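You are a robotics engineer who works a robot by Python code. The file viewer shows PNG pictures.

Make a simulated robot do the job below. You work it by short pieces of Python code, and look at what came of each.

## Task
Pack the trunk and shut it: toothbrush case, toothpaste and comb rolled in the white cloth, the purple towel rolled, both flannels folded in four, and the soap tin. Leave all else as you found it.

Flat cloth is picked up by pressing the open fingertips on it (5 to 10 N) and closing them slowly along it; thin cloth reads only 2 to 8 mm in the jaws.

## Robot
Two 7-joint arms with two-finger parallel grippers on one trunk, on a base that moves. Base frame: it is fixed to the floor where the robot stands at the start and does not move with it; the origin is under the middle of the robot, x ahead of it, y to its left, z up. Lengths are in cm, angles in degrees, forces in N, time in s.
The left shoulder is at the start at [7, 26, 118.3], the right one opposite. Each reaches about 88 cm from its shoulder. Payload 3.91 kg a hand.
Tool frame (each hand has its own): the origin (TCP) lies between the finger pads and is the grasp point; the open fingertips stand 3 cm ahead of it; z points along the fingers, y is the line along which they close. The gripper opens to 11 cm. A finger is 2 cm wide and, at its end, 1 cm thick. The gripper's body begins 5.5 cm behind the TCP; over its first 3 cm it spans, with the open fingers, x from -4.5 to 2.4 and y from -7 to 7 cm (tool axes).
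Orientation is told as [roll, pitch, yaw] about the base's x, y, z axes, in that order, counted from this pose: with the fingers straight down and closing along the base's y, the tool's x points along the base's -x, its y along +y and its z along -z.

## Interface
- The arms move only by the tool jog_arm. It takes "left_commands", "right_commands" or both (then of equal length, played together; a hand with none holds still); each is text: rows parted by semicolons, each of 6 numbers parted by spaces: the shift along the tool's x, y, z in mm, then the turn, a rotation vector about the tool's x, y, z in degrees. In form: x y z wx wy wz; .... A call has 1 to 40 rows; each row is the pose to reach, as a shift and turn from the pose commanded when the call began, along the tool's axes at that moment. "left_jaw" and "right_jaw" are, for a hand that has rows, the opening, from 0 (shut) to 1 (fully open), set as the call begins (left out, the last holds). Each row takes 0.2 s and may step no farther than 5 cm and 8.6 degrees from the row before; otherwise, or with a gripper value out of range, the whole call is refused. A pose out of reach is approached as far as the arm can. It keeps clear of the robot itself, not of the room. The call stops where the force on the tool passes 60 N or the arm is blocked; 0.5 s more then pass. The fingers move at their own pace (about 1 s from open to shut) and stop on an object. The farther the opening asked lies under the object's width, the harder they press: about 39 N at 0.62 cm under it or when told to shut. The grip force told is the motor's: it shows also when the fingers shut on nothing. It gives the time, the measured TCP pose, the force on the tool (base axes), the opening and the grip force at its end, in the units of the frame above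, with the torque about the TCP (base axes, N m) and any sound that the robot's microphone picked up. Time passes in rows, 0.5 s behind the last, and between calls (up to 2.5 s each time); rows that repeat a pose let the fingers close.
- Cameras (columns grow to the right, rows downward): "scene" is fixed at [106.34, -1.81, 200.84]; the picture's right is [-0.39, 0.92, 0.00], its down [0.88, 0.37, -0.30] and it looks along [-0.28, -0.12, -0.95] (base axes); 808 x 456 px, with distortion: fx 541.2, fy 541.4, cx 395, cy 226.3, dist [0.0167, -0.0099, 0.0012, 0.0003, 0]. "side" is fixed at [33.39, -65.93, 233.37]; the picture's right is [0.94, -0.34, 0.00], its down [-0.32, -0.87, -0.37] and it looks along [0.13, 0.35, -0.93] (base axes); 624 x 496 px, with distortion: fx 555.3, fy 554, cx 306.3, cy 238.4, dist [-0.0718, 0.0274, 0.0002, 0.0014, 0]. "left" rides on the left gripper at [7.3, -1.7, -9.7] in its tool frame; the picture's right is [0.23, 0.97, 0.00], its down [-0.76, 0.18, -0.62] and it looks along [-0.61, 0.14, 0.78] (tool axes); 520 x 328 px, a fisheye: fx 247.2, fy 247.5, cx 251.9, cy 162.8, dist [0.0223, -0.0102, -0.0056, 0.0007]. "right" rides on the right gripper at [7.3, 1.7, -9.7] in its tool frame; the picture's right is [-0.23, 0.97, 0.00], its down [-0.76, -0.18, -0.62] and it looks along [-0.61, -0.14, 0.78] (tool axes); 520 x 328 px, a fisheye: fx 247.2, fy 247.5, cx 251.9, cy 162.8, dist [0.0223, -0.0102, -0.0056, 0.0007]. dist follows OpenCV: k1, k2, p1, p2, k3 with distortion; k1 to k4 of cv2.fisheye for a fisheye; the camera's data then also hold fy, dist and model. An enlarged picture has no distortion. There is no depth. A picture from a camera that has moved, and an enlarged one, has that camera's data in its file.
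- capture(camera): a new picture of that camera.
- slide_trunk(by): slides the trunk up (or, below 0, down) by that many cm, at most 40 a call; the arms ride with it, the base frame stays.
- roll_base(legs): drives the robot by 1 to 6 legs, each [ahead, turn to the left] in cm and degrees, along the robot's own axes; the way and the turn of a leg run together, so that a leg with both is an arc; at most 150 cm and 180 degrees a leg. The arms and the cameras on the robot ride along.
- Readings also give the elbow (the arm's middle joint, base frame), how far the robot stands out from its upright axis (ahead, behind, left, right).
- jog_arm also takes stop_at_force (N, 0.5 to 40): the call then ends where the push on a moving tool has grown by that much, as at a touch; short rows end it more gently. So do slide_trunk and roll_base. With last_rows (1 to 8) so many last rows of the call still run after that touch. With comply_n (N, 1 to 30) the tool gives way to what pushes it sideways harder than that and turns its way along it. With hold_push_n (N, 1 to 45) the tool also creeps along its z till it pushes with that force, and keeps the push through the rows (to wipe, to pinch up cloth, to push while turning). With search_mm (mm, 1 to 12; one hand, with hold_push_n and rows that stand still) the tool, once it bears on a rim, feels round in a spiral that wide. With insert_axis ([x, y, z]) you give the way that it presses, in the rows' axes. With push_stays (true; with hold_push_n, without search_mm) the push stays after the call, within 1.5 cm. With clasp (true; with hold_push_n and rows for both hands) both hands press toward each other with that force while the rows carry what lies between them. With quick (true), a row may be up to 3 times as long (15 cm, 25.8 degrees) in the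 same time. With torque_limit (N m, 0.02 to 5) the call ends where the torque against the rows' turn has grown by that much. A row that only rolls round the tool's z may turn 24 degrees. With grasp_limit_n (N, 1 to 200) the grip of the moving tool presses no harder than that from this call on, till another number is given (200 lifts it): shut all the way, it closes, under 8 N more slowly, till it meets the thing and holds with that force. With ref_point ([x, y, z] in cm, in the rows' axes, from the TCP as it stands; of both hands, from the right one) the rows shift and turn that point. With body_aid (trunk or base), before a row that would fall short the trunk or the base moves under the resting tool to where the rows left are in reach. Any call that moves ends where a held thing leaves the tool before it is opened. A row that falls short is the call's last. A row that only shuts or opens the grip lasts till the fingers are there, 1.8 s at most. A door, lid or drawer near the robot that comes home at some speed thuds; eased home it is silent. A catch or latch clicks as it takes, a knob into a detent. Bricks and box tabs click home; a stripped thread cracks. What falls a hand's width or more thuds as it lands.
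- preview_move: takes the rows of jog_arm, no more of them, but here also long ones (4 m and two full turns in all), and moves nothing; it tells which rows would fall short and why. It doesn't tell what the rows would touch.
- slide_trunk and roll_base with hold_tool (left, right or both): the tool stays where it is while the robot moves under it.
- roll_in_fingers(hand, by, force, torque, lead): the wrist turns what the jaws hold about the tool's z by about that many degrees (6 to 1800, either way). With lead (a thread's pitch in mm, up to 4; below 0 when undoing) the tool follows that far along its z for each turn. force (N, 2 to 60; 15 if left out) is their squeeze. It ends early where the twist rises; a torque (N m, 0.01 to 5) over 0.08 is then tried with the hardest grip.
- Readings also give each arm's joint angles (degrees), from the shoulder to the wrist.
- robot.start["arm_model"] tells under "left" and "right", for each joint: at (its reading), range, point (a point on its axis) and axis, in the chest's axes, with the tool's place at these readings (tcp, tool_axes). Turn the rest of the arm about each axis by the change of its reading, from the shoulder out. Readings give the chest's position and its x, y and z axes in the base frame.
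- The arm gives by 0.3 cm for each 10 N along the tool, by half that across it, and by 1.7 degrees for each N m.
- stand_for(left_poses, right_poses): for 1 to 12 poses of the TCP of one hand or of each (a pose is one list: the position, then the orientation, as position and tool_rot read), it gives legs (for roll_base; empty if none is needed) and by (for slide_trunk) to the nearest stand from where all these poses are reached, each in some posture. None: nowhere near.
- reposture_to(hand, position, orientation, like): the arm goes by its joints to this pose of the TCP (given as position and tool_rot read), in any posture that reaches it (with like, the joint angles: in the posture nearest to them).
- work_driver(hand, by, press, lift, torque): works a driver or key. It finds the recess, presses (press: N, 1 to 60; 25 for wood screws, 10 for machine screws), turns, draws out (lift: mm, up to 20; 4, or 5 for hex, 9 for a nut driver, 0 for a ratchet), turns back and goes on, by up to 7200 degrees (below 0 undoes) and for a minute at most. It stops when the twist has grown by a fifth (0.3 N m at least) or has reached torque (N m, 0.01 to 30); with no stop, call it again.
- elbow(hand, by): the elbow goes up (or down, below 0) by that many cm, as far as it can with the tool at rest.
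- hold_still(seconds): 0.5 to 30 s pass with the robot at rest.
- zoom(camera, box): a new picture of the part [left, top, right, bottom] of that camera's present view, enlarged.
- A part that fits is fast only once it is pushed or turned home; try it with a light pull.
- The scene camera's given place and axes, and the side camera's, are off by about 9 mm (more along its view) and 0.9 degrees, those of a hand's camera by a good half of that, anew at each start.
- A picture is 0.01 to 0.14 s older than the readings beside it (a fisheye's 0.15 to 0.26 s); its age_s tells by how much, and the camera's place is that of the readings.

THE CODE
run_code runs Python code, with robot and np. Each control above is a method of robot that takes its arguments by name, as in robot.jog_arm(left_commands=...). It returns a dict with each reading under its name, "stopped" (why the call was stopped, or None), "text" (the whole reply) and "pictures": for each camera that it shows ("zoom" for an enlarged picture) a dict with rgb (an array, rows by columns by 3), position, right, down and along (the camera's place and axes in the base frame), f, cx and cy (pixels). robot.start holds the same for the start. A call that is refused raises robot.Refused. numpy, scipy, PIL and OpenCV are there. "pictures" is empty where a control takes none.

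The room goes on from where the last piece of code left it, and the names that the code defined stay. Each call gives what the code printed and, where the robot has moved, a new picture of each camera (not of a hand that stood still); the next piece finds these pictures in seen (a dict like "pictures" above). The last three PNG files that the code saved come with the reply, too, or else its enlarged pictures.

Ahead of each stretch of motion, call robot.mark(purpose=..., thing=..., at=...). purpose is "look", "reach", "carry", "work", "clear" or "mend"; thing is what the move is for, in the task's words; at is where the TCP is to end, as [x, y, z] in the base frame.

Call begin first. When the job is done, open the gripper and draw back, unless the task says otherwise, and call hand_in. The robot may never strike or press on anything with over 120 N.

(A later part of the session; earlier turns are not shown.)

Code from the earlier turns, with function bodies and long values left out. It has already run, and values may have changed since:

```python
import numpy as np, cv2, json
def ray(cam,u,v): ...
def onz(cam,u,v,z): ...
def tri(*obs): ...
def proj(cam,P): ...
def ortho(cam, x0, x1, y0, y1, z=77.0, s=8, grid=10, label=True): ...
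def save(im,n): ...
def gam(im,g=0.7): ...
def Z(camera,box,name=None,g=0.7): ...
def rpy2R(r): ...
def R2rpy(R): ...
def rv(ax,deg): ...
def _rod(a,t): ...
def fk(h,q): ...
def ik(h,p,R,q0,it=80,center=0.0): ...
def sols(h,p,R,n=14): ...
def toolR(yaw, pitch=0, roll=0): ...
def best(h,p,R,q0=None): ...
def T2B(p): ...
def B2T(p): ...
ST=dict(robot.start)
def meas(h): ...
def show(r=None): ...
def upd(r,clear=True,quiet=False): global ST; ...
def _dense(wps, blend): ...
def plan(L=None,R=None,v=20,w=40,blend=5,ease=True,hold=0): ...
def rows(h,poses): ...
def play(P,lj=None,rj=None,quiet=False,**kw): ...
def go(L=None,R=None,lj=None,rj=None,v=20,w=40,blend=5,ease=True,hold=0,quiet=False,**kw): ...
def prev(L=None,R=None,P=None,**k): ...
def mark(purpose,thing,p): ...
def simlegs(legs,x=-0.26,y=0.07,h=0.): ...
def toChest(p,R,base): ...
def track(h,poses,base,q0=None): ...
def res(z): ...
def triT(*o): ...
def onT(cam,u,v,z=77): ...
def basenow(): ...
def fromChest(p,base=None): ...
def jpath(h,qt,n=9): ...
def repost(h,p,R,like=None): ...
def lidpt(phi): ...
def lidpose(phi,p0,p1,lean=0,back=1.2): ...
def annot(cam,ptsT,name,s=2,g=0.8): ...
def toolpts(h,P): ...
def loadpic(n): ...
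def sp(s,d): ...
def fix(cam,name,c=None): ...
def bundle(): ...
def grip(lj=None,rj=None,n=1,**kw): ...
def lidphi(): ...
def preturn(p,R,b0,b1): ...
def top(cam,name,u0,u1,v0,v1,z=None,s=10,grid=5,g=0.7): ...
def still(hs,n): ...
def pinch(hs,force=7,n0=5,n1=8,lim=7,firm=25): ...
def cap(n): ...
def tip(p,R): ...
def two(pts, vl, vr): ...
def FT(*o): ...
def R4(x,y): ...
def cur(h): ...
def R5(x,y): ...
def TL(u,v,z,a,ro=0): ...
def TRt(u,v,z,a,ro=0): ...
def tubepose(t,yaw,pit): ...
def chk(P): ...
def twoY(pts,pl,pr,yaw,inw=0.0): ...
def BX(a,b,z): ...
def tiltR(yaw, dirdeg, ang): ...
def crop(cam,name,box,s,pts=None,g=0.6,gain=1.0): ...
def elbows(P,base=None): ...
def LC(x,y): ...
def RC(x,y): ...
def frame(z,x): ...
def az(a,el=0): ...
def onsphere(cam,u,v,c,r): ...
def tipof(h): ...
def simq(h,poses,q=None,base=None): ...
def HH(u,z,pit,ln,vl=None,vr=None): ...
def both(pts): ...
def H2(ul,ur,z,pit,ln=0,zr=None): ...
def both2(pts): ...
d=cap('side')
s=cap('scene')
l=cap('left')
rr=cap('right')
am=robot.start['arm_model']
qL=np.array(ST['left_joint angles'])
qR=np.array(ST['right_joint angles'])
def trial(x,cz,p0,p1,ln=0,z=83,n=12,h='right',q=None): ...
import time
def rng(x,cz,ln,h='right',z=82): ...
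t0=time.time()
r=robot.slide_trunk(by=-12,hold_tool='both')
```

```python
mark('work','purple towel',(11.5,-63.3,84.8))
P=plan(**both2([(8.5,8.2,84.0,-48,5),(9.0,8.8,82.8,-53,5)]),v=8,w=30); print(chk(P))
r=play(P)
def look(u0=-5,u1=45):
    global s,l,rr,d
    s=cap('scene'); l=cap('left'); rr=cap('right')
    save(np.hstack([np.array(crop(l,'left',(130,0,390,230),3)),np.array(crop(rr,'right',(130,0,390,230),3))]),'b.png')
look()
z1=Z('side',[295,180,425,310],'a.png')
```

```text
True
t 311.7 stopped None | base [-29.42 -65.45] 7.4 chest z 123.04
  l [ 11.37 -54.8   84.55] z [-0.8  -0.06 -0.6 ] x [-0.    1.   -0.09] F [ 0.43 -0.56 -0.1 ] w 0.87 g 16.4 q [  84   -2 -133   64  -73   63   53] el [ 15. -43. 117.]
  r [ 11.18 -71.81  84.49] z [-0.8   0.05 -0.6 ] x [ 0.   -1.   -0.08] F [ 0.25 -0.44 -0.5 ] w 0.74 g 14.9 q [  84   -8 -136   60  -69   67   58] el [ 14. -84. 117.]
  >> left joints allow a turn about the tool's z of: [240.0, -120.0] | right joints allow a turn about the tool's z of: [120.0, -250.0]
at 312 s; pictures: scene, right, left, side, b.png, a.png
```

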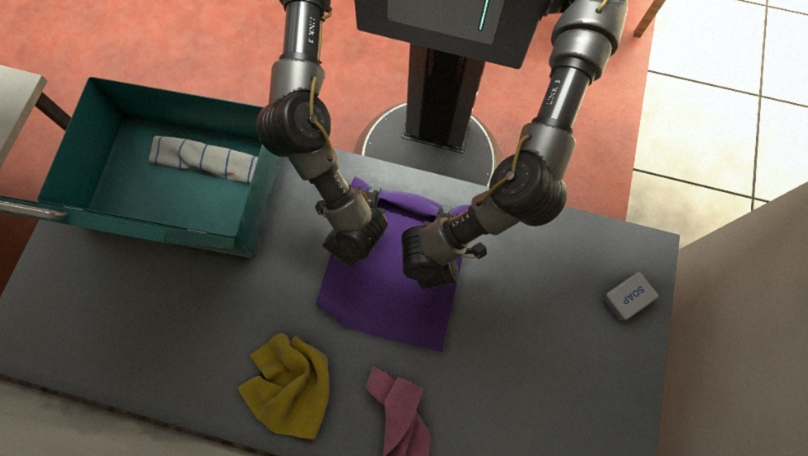

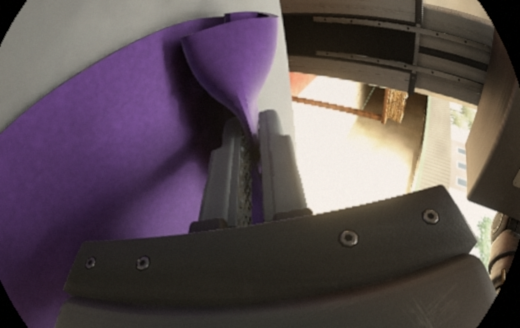

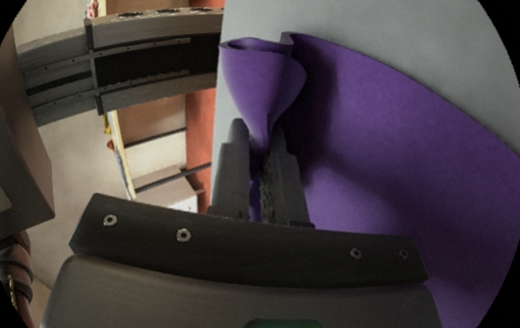

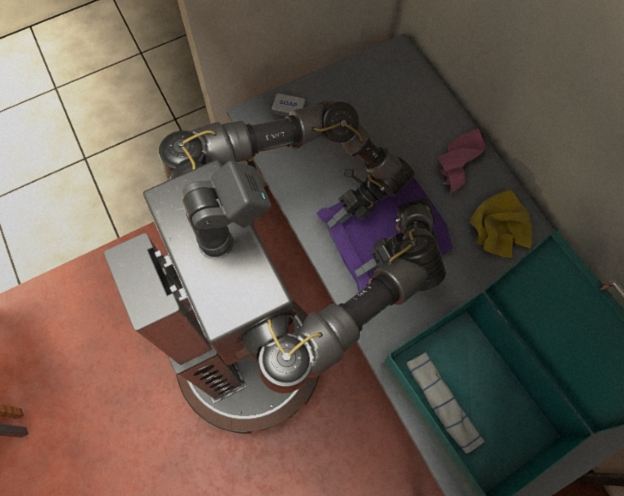

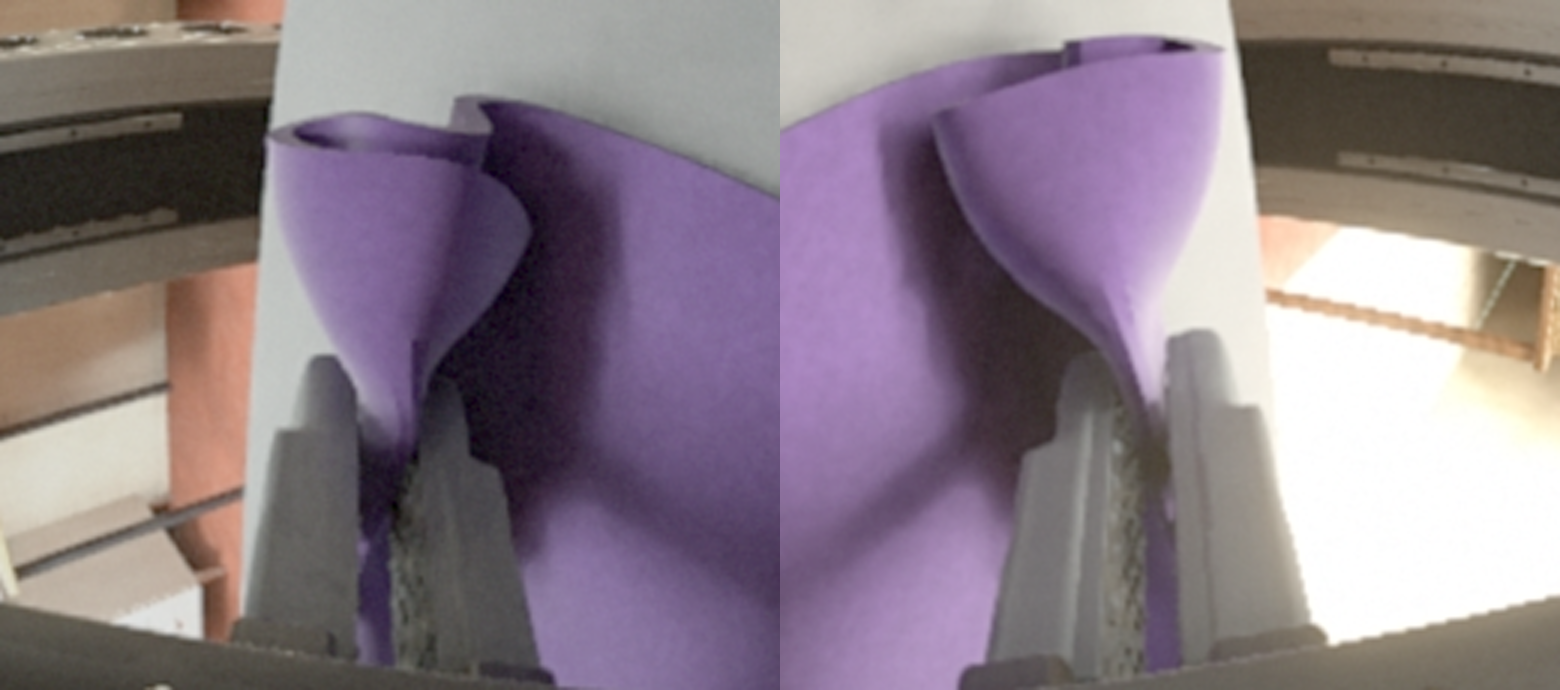

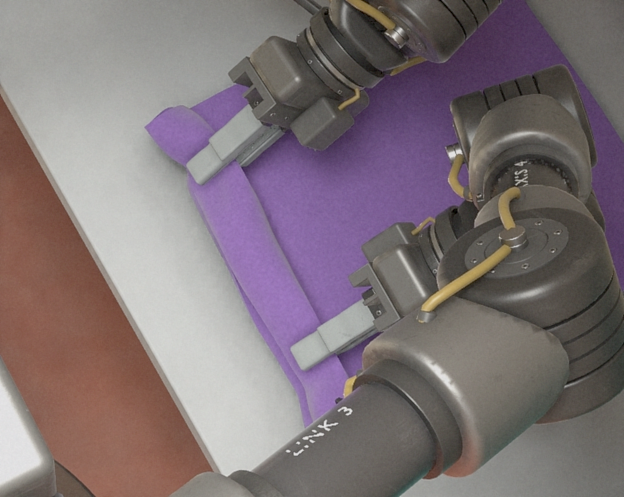

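```python
mark('work','purple towel',(19,-63.3,86.5))
P=plan(**both2([(10.0,9.8,82.6,-52,5),(12.5,12.3,82.7,-43,5),(16,15.8,82.7,-28,5),(18,17.8,84.5,-15,5)]),v=7,w=35,blend=2); print(chk(P))
r=play(P,2.4,2.4)
look()
z1=Z('side',[295,180,425,310],'a.png')
z2=Z('scene',[320,160,500,270],'c.png')
```

```text
True
t 313.9 stopped None | base [-29.42 -65.45] 7.4 chest z 123.04
  l [ 18.79 -54.77  87.37] z [-0.26 -0.08 -0.96] x [ 0.    1.   -0.08] F [ 0.13 -0.52  0.3 ] w 2.38 g 0.1 q [  92   13 -115   89  -64   18   75] el [ 15. -34. 123.]
  r [ 18.63 -71.98  87.39] z [-0.26  0.09 -0.96] x [-0.   -1.   -0.09] F [ 0.33 -0.55 -0.3 ] w 2.45 g 0.2 q [  92    7 -116   85  -63   20   78] el [ 15. -94. 123.]
  >> left joints allow a turn about the tool's z of: [260.0, -100.0] | right joints allow a turn about the tool's z of: [100.0, -260.0]
at 314 s; pictures: scene, right, left, side, b.png, a.png, c.png
```

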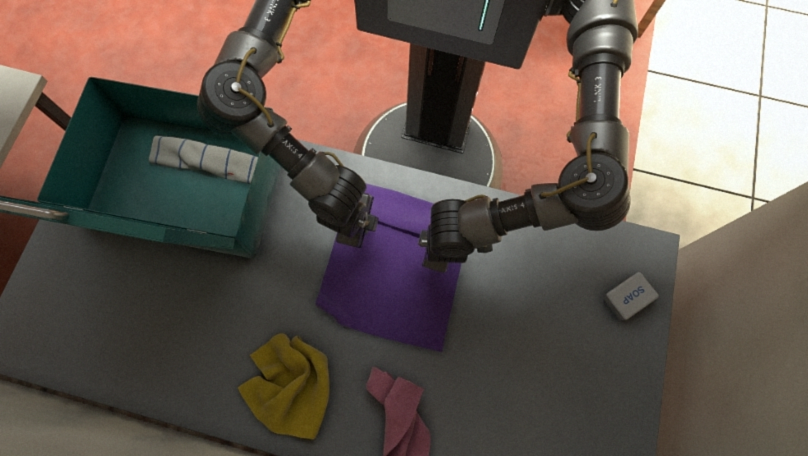

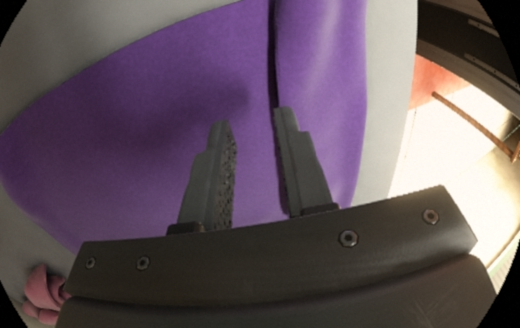

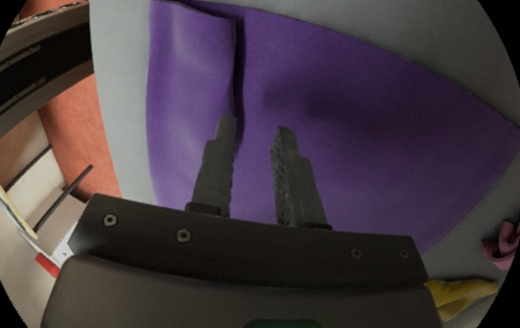

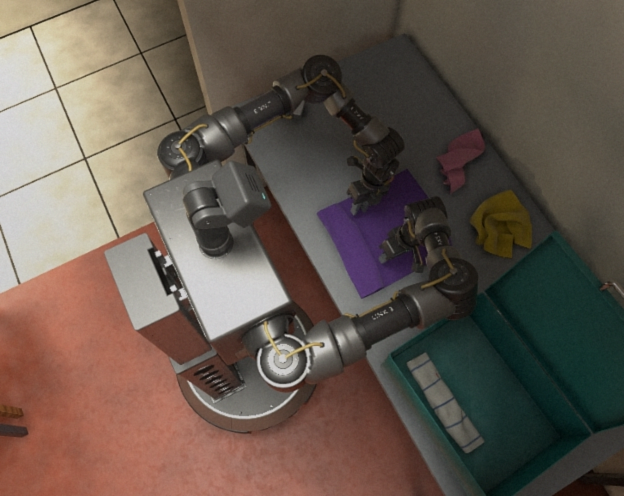

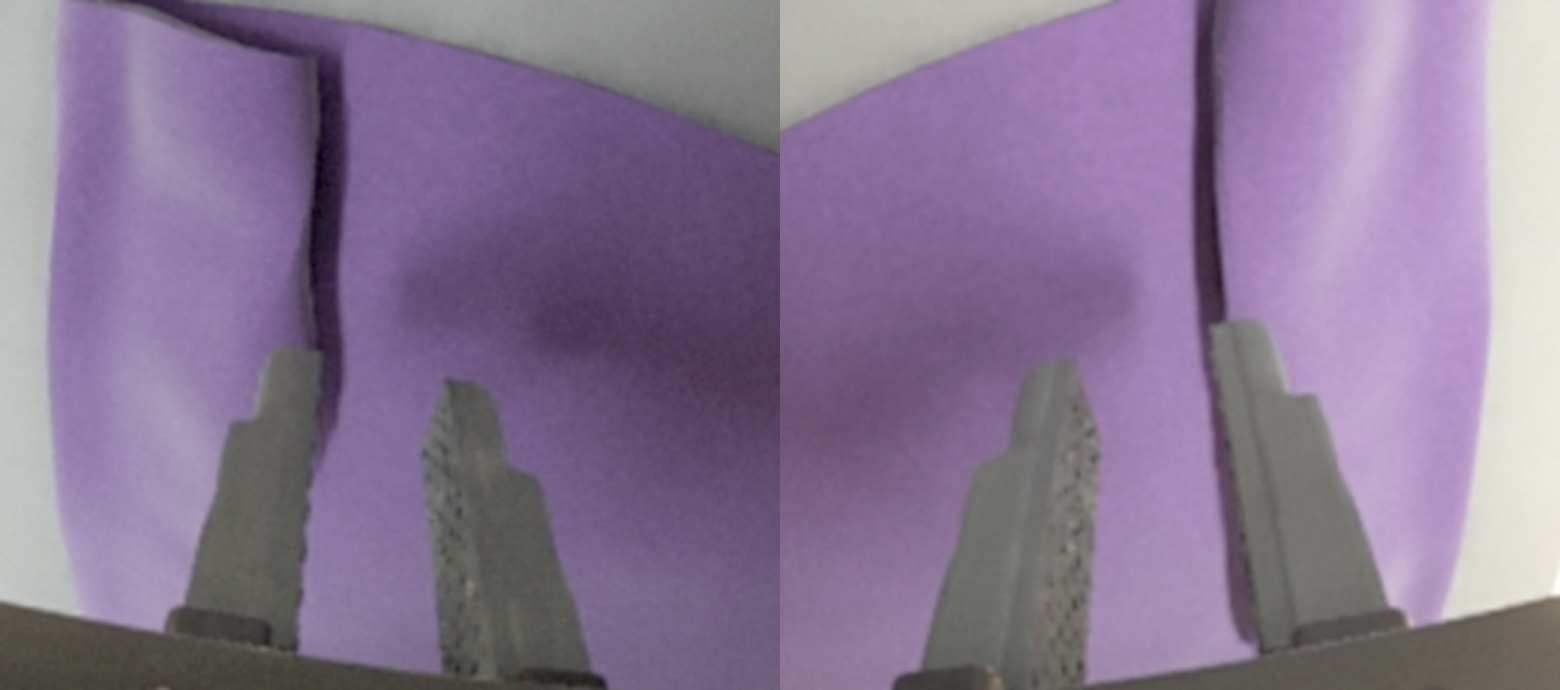

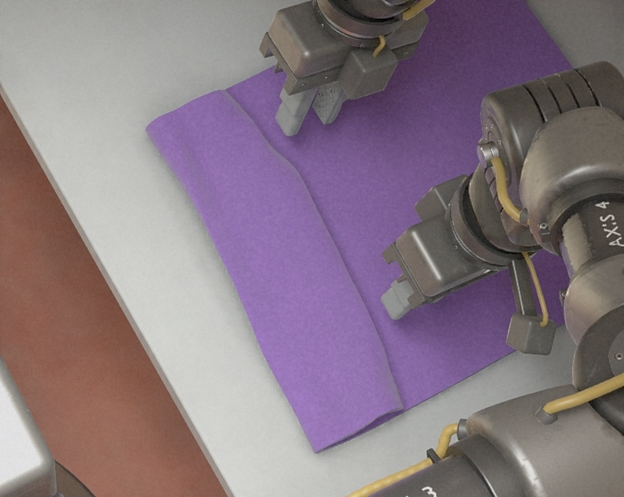

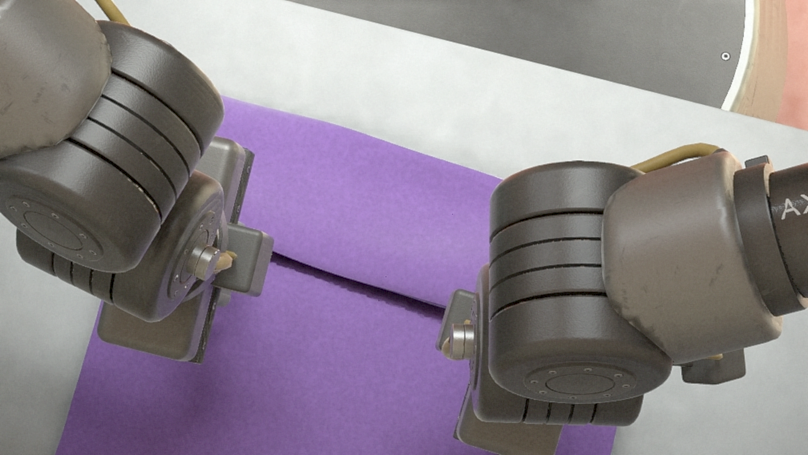

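```python
d=cap('side')
save(top(d,'side',-2,30,-84,-42,81.2,22,2),'a.png')
save(top(s,'scene',-2,30,-84,-42,81.2,22,2),'b.png')
```

```text
at 314 s; pictures: a.png, b.png
```

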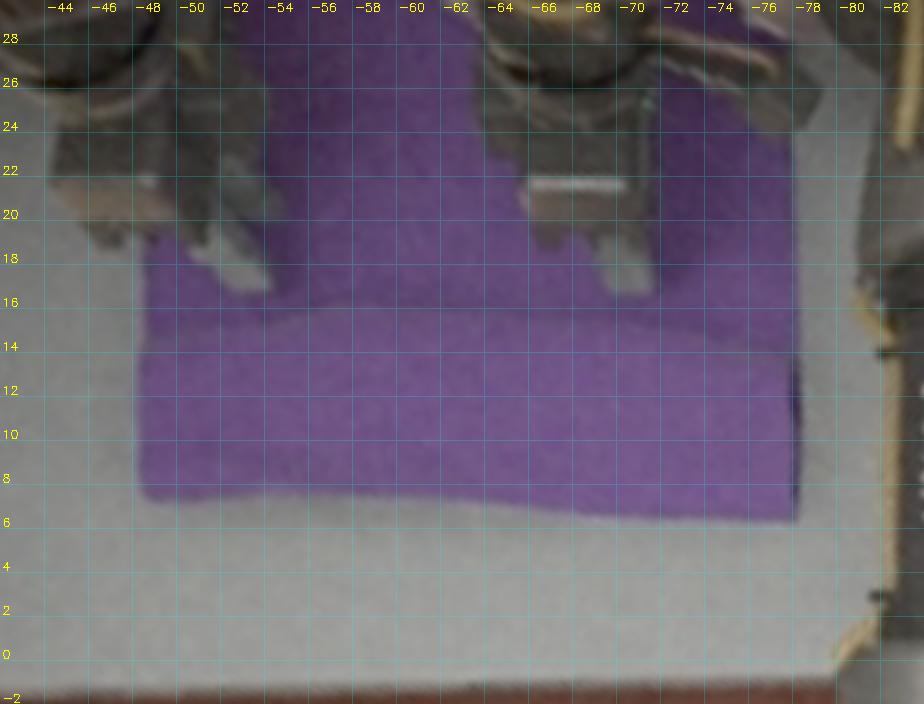

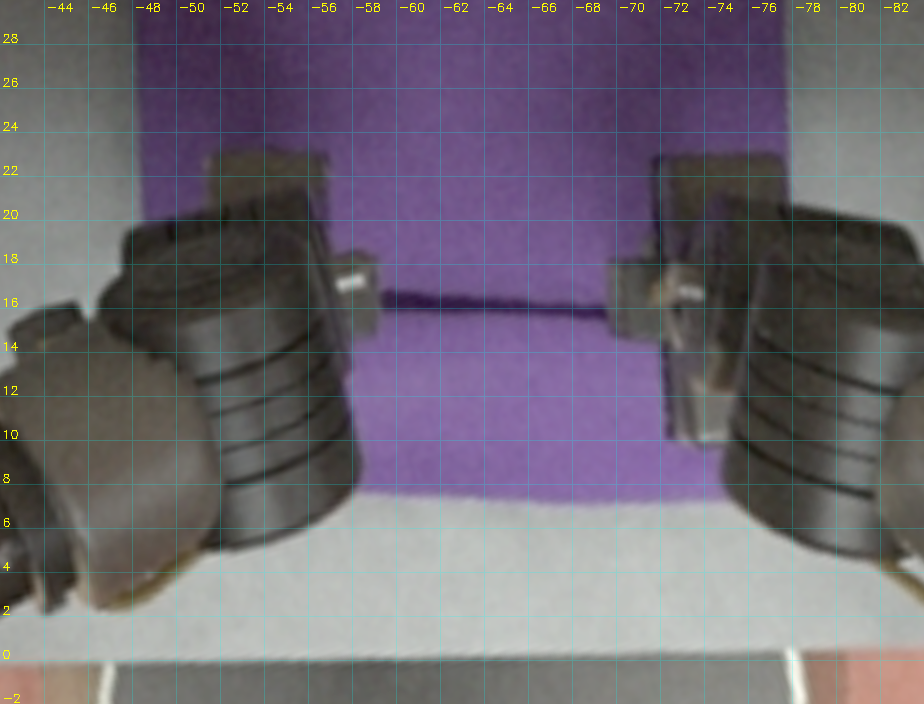

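```python
mark('reach','purple towel',(11.5,-63.3,83.8))
P=plan(**both2([(13.5,13.0,85.0,-4,2),(12.0,11.3,83.0,0,0),(11.9,11.2,80.85,0,0)]),v=10,w=35,blend=2); print(chk(P))
r=play(P,10.2,10.2)
look()
```

```text
True
t 315.7 stopped None | base [-29.42 -65.45] 7.4 chest z 122.96
  l [ 11.87 -54.97  83.82] z [ 0. -0. -1.] x [0. 1. 0.] F [0.51 0.03 0.  ] w 10.22 g 0.0 q [  89   12 -118  112  -64  -11   97] el [ 15. -34. 121.]
  r [ 11.12 -71.75  83.79] z [ 0. -0. -1.] x [ 0. -1.  0.] F [ 0.23 -0.53 -0.3 ] w 10.18 g 0.1 q [  89    5 -117  109  -64   -9  102] el [ 15. -92. 121.]
  >> left joints allow a turn about the tool's z of: [270.0, -70.0] | right joints allow a turn about the tool's z of: [70.0, -280.0]
at 316 s; pictures: scene, right, left, side, b.png
```

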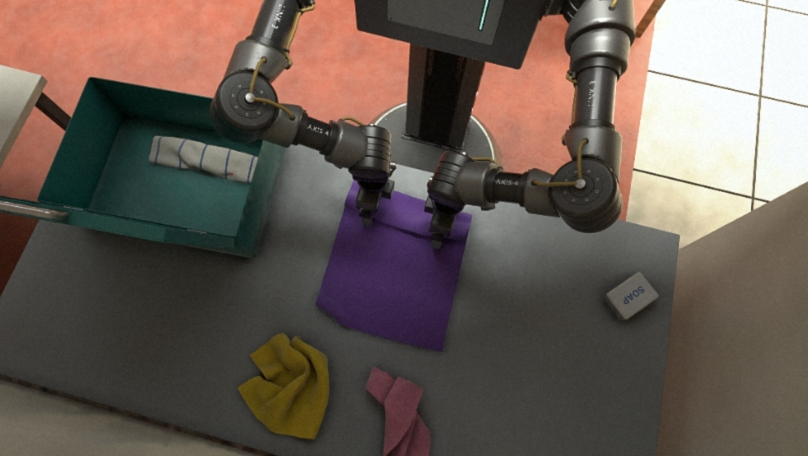

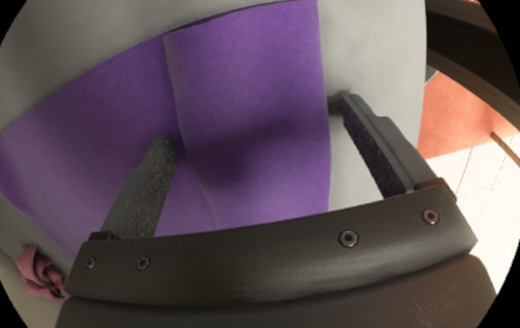

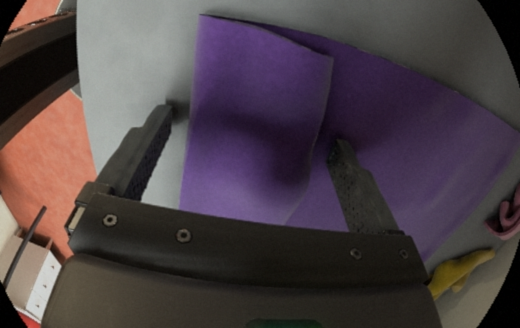

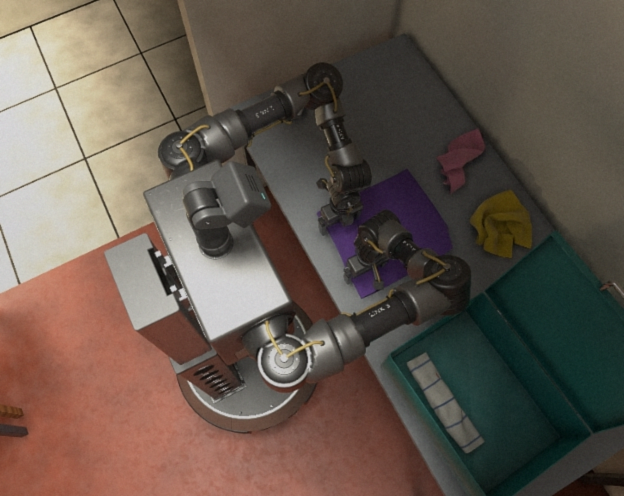

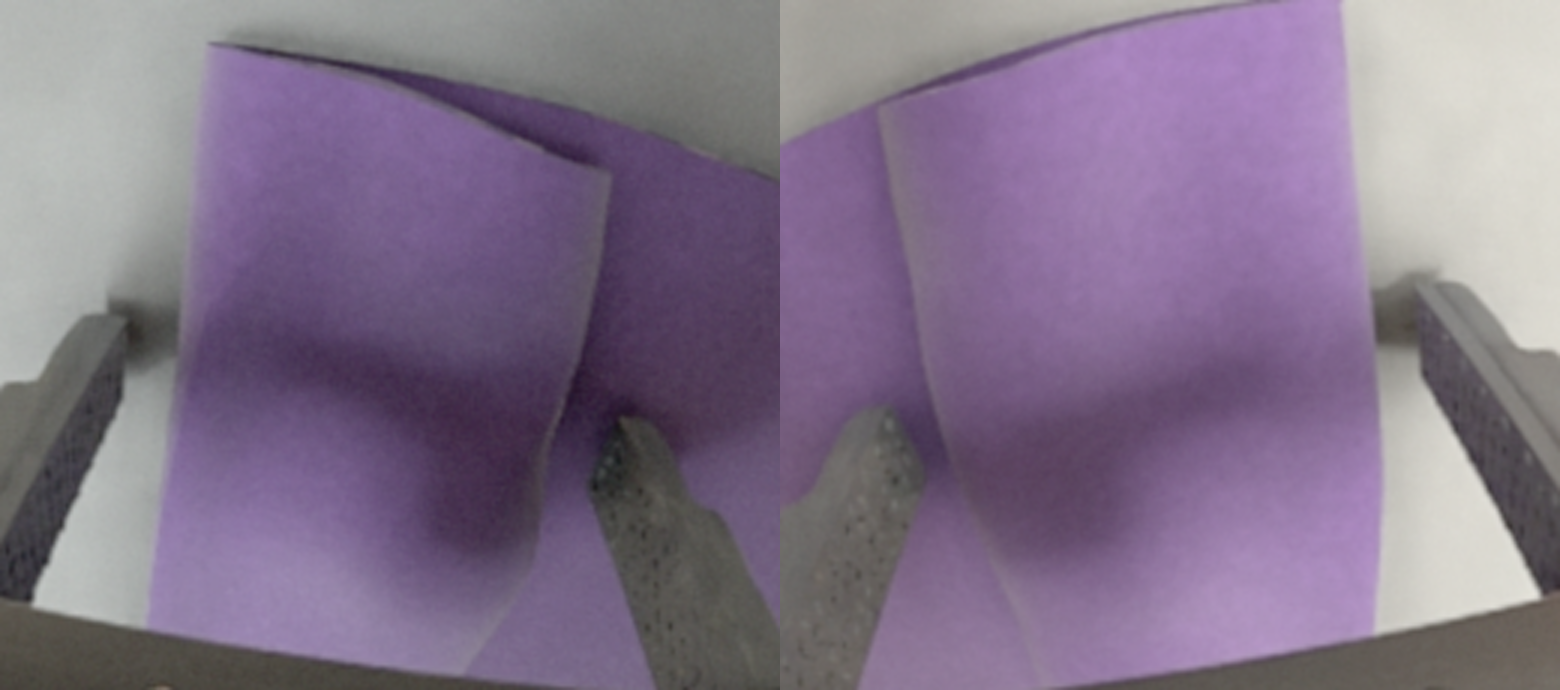

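```python
mark('work','purple towel',(8.5,-63.3,83.8))
P=plan(**both2([(8.9,8.3,80.8,0,0)]),v=4,w=35,blend=2)
r=play(P,6.0,6.0,grasp_limit_n=7)
look()
z1=Z('side',[295,180,425,310],'a.png')
z2=Z('scene',[320,160,500,270],'c.png')
```

```text
t 317.4 stopped None | base [-29.42 -65.45] 7.4 chest z 122.95
  l [  8.87 -55.02  83.84] z [ 0.   -0.01 -1.  ] x [-0.    1.   -0.01] F [ 0.4  -0.05  0.3 ] w 8.09 g 0.0 q [  88   12 -117  118  -66  -14  103] el [ 15. -35. 120.]
  r [  8.39 -71.71  83.84] z [-0. -0. -1.] x [-0. -1.  0.] F [ 0.27 -0.24 -0.1 ] w 7.94 g 0.0 q [  88    4 -117  114  -66  -12  107] el [ 15. -92. 121.]
  >> left joints allow a turn about the tool's z of: [280.0, -70.0] | right joints allow a turn about the tool's z of: [60.0, -280.0]
at 318 s; pictures: scene, right, left, side, b.png, a.png, c.png
```

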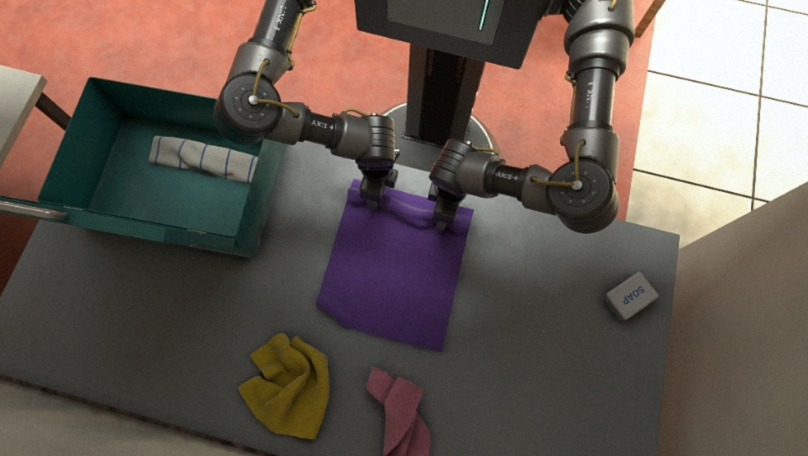

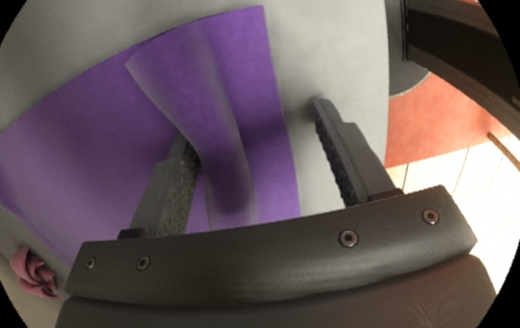

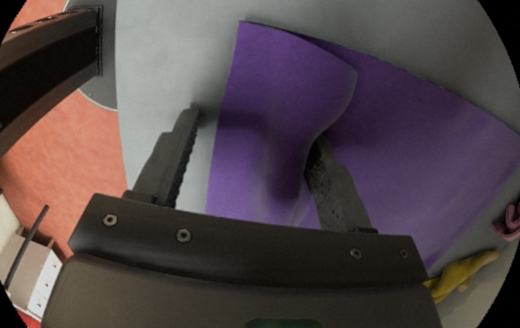

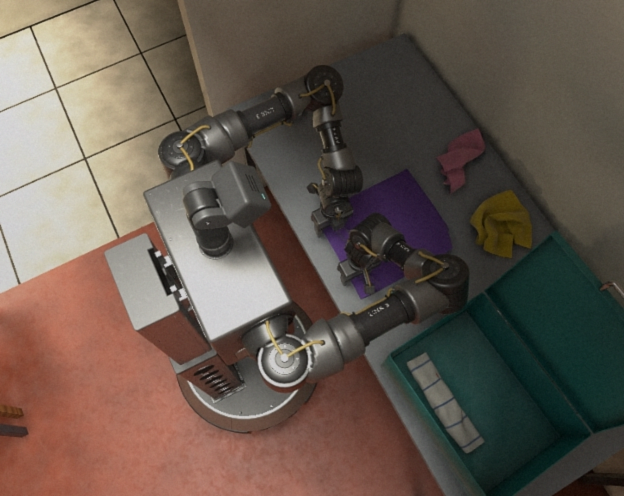

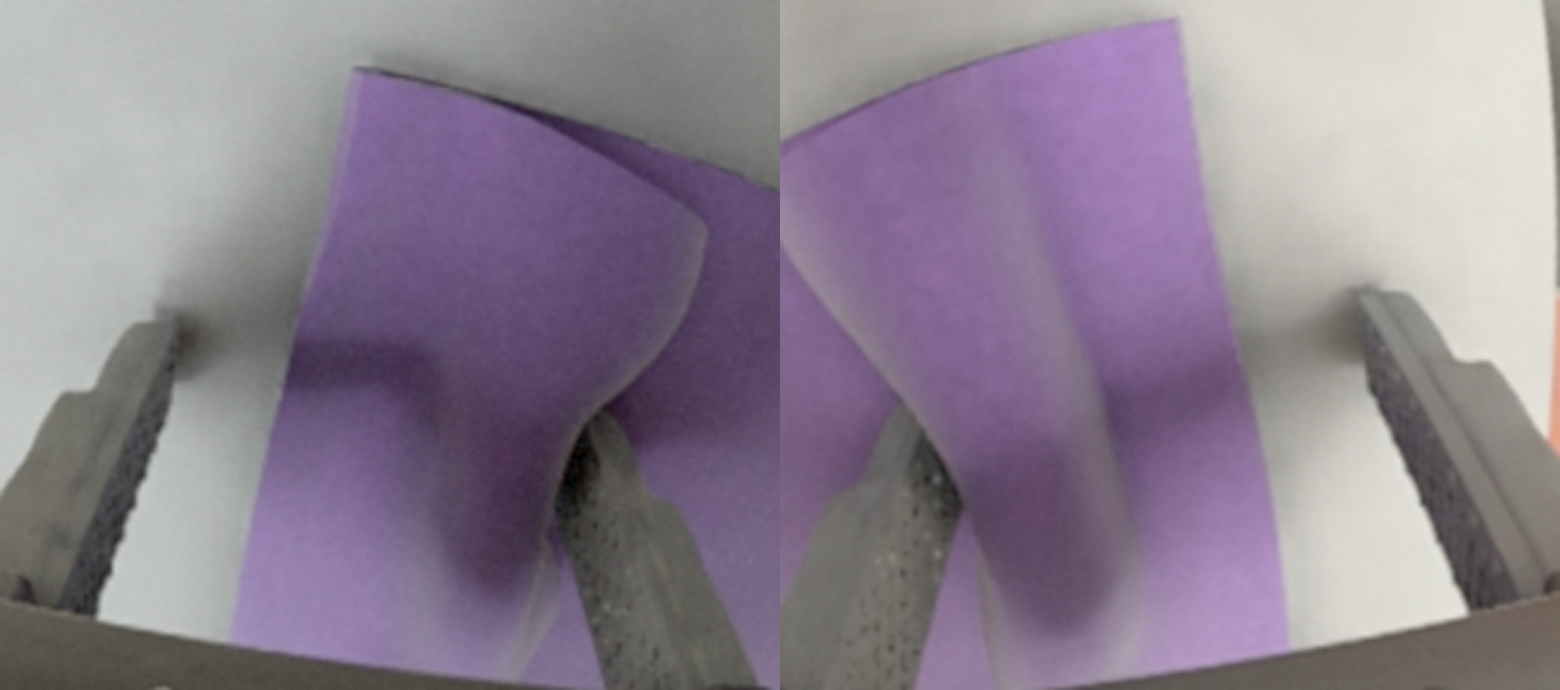

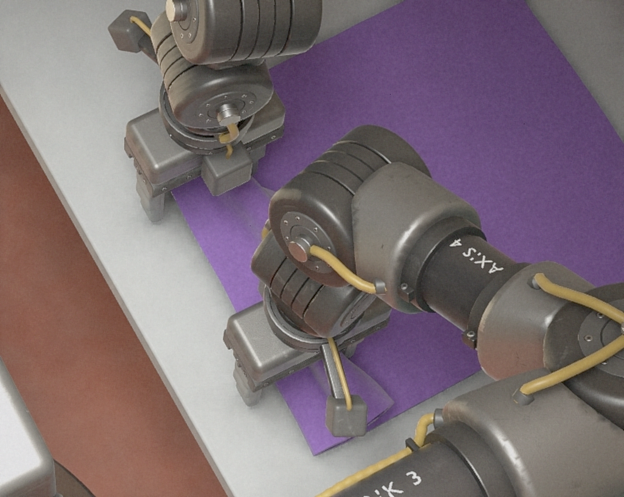

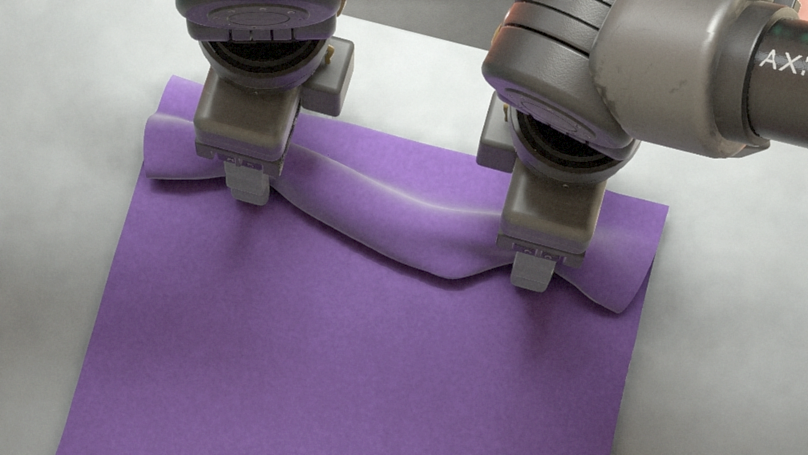

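```python
mark('work','purple towel',(7.8,-63.3,83.8))
P=plan(**both2([(8.1,7.4,80.8,0,0)]),v=2,w=35,blend=2,hold=7)
r=play(P,1.6,1.6,grasp_limit_n=9)
look()
z2=Z('scene',[320,160,500,270],'c.png')
```

```text
t 321.2 stopped None | base [-29.42 -65.45] 7.4 chest z 122.95
  l [  8.12 -55.05  83.75] z [-0.  0. -1.] x [ 0.  1. -0.] F [ 0.37 -0.25  0.3 ] w 2.24 g 0.4 q [  88   11 -117  119  -66  -15  104] el [ 15. -35. 120.]
  r [  7.38 -71.68  83.8 ] z [ 0. -0. -1.] x [ 0. -1.  0.] F [ 0.52 -0.67  0.5 ] w 2.15 g 1.3 q [  88    4 -117  115  -66  -13  109] el [ 15. -91. 120.]
  >> left joints allow a turn about the tool's z of: [280.0, -70.0] | right joints allow a turn about the tool's z of: [60.0, -290.0]
at 321 s; pictures: scene, right, left, side, b.png, c.png
```

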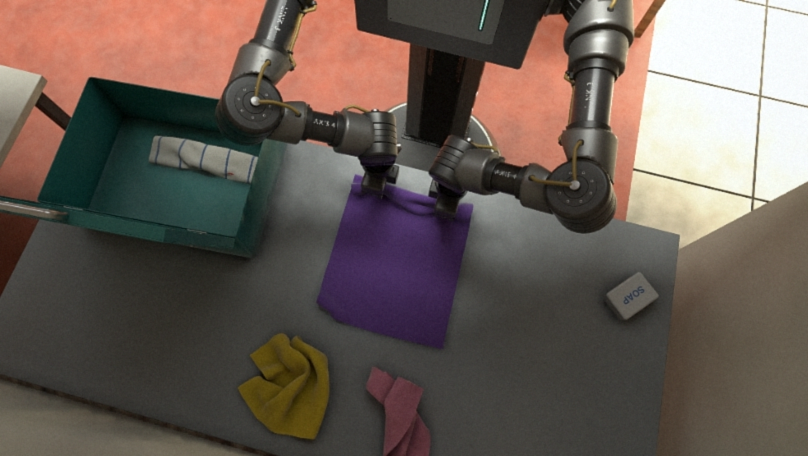

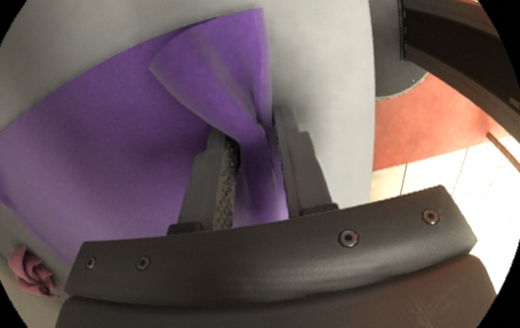

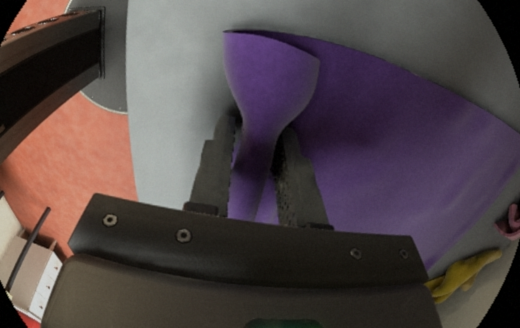

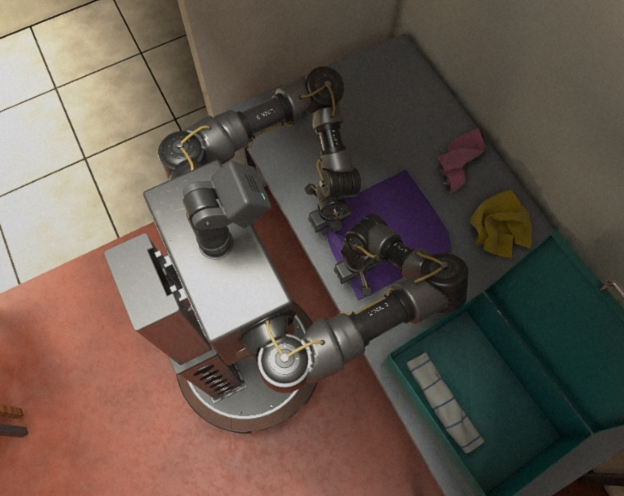

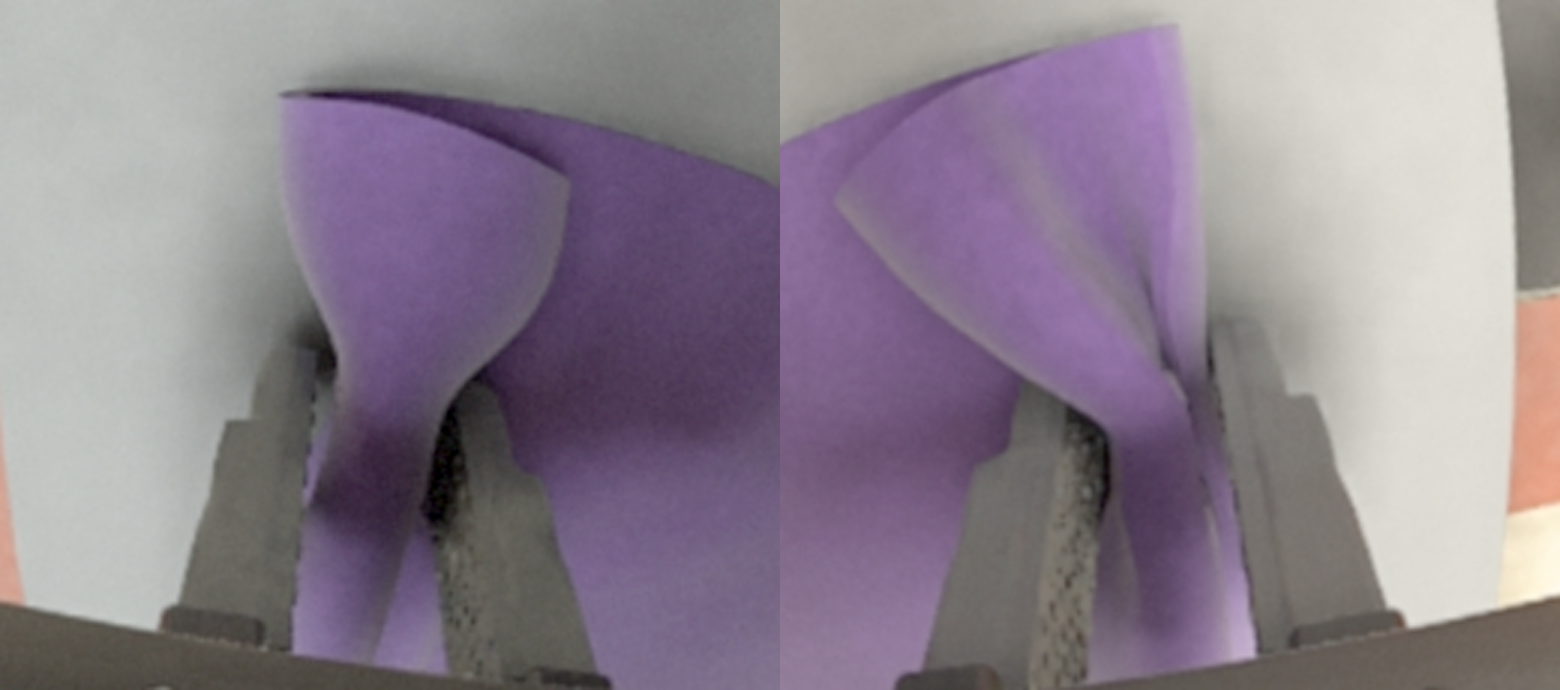

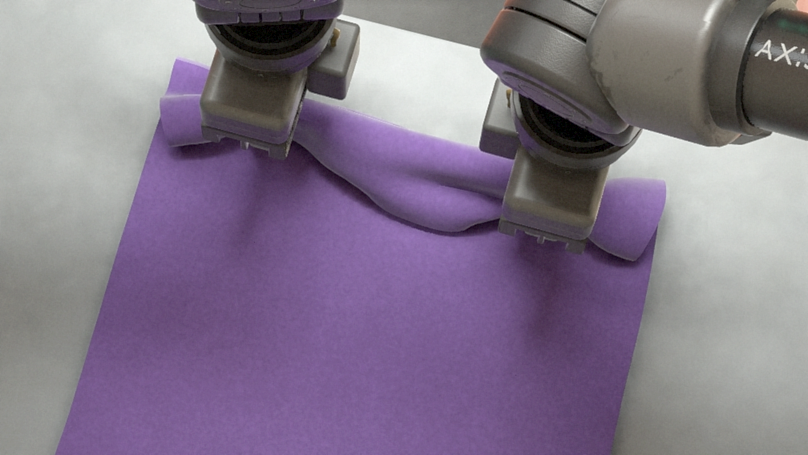

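```python
mark('work','purple towel',(11,-63.3,84.8))
r=grip(0,0,2,grasp_limit_n=15,quiet=True) if 'quiet' in grip.__code__.co_varnames else grip(0,0,2,grasp_limit_n=15)
VL,VR=-54.85,-71.85
P=plan(**both2([(8.0,7.4,82.4,-18,2),(8.0,7.5,83.4,-38,5),(8.2,7.8,83.0,-53,5)]),v=8,w=35,blend=2); print(chk(P))
r=play(P)
look()
z1=Z('side',[295,180,425,310],'a.png')
z2=Z('scene',[320,160,500,270],'c.png')
```

```text
t 322.7 stopped None | base [-29.42 -65.45] 7.4 chest z 122.95
  l [  8.11 -55.03  83.8 ] z [-0. -0. -1.] x [ 0.01  1.   -0.  ] F [ 0.28 -0.94  1.1 ] w 0.97 g 15.1 q [  88   12 -117  119  -66  -15  104] el [ 15. -35. 120.]
  r [  7.33 -71.68  83.86] z [ 0.  0. -1.] x [ 0. -1.  0.] F [0.75 0.31 0.4 ] w 0.84 g 18.6 q [  88    4 -117  115  -66  -13  109] el [ 15. -91. 120.]
  >> left joints allow a turn about the tool's z of: [280.0, -70.0] | right joints allow a turn about the tool's z of: [60.0, -290.0]
True
t 325.2 stopped None | base [-29.42 -65.45] 7.4 chest z 123.08
  l [ 10.67 -54.77  84.77] z [-0.8  -0.05 -0.6 ] x [-0.    1.   -0.08] F [ 0.51 -3.8  -0.4 ] w 0.72 g 21.9 q [  84    0 -130   66  -73   60   55] el [ 15. -42. 117.]
  r [ 10.28 -71.96  84.74] z [-0.8   0.06 -0.6 ] x [-0.01 -1.   -0.1 ] F [0.72 2.43 0.  ] w 0.8 g 17.1 q [  84   -5 -131   63  -70   62   59] el [ 14. -86. 117.]
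  >> left joints allow a turn about the tool's z of: [250.0, -120.0] | right joints allow a turn about the tool's z of: [120.0, -250.0]
at 326 s; pictures: scene, right, left, side, b.png, a.png, c.png
```

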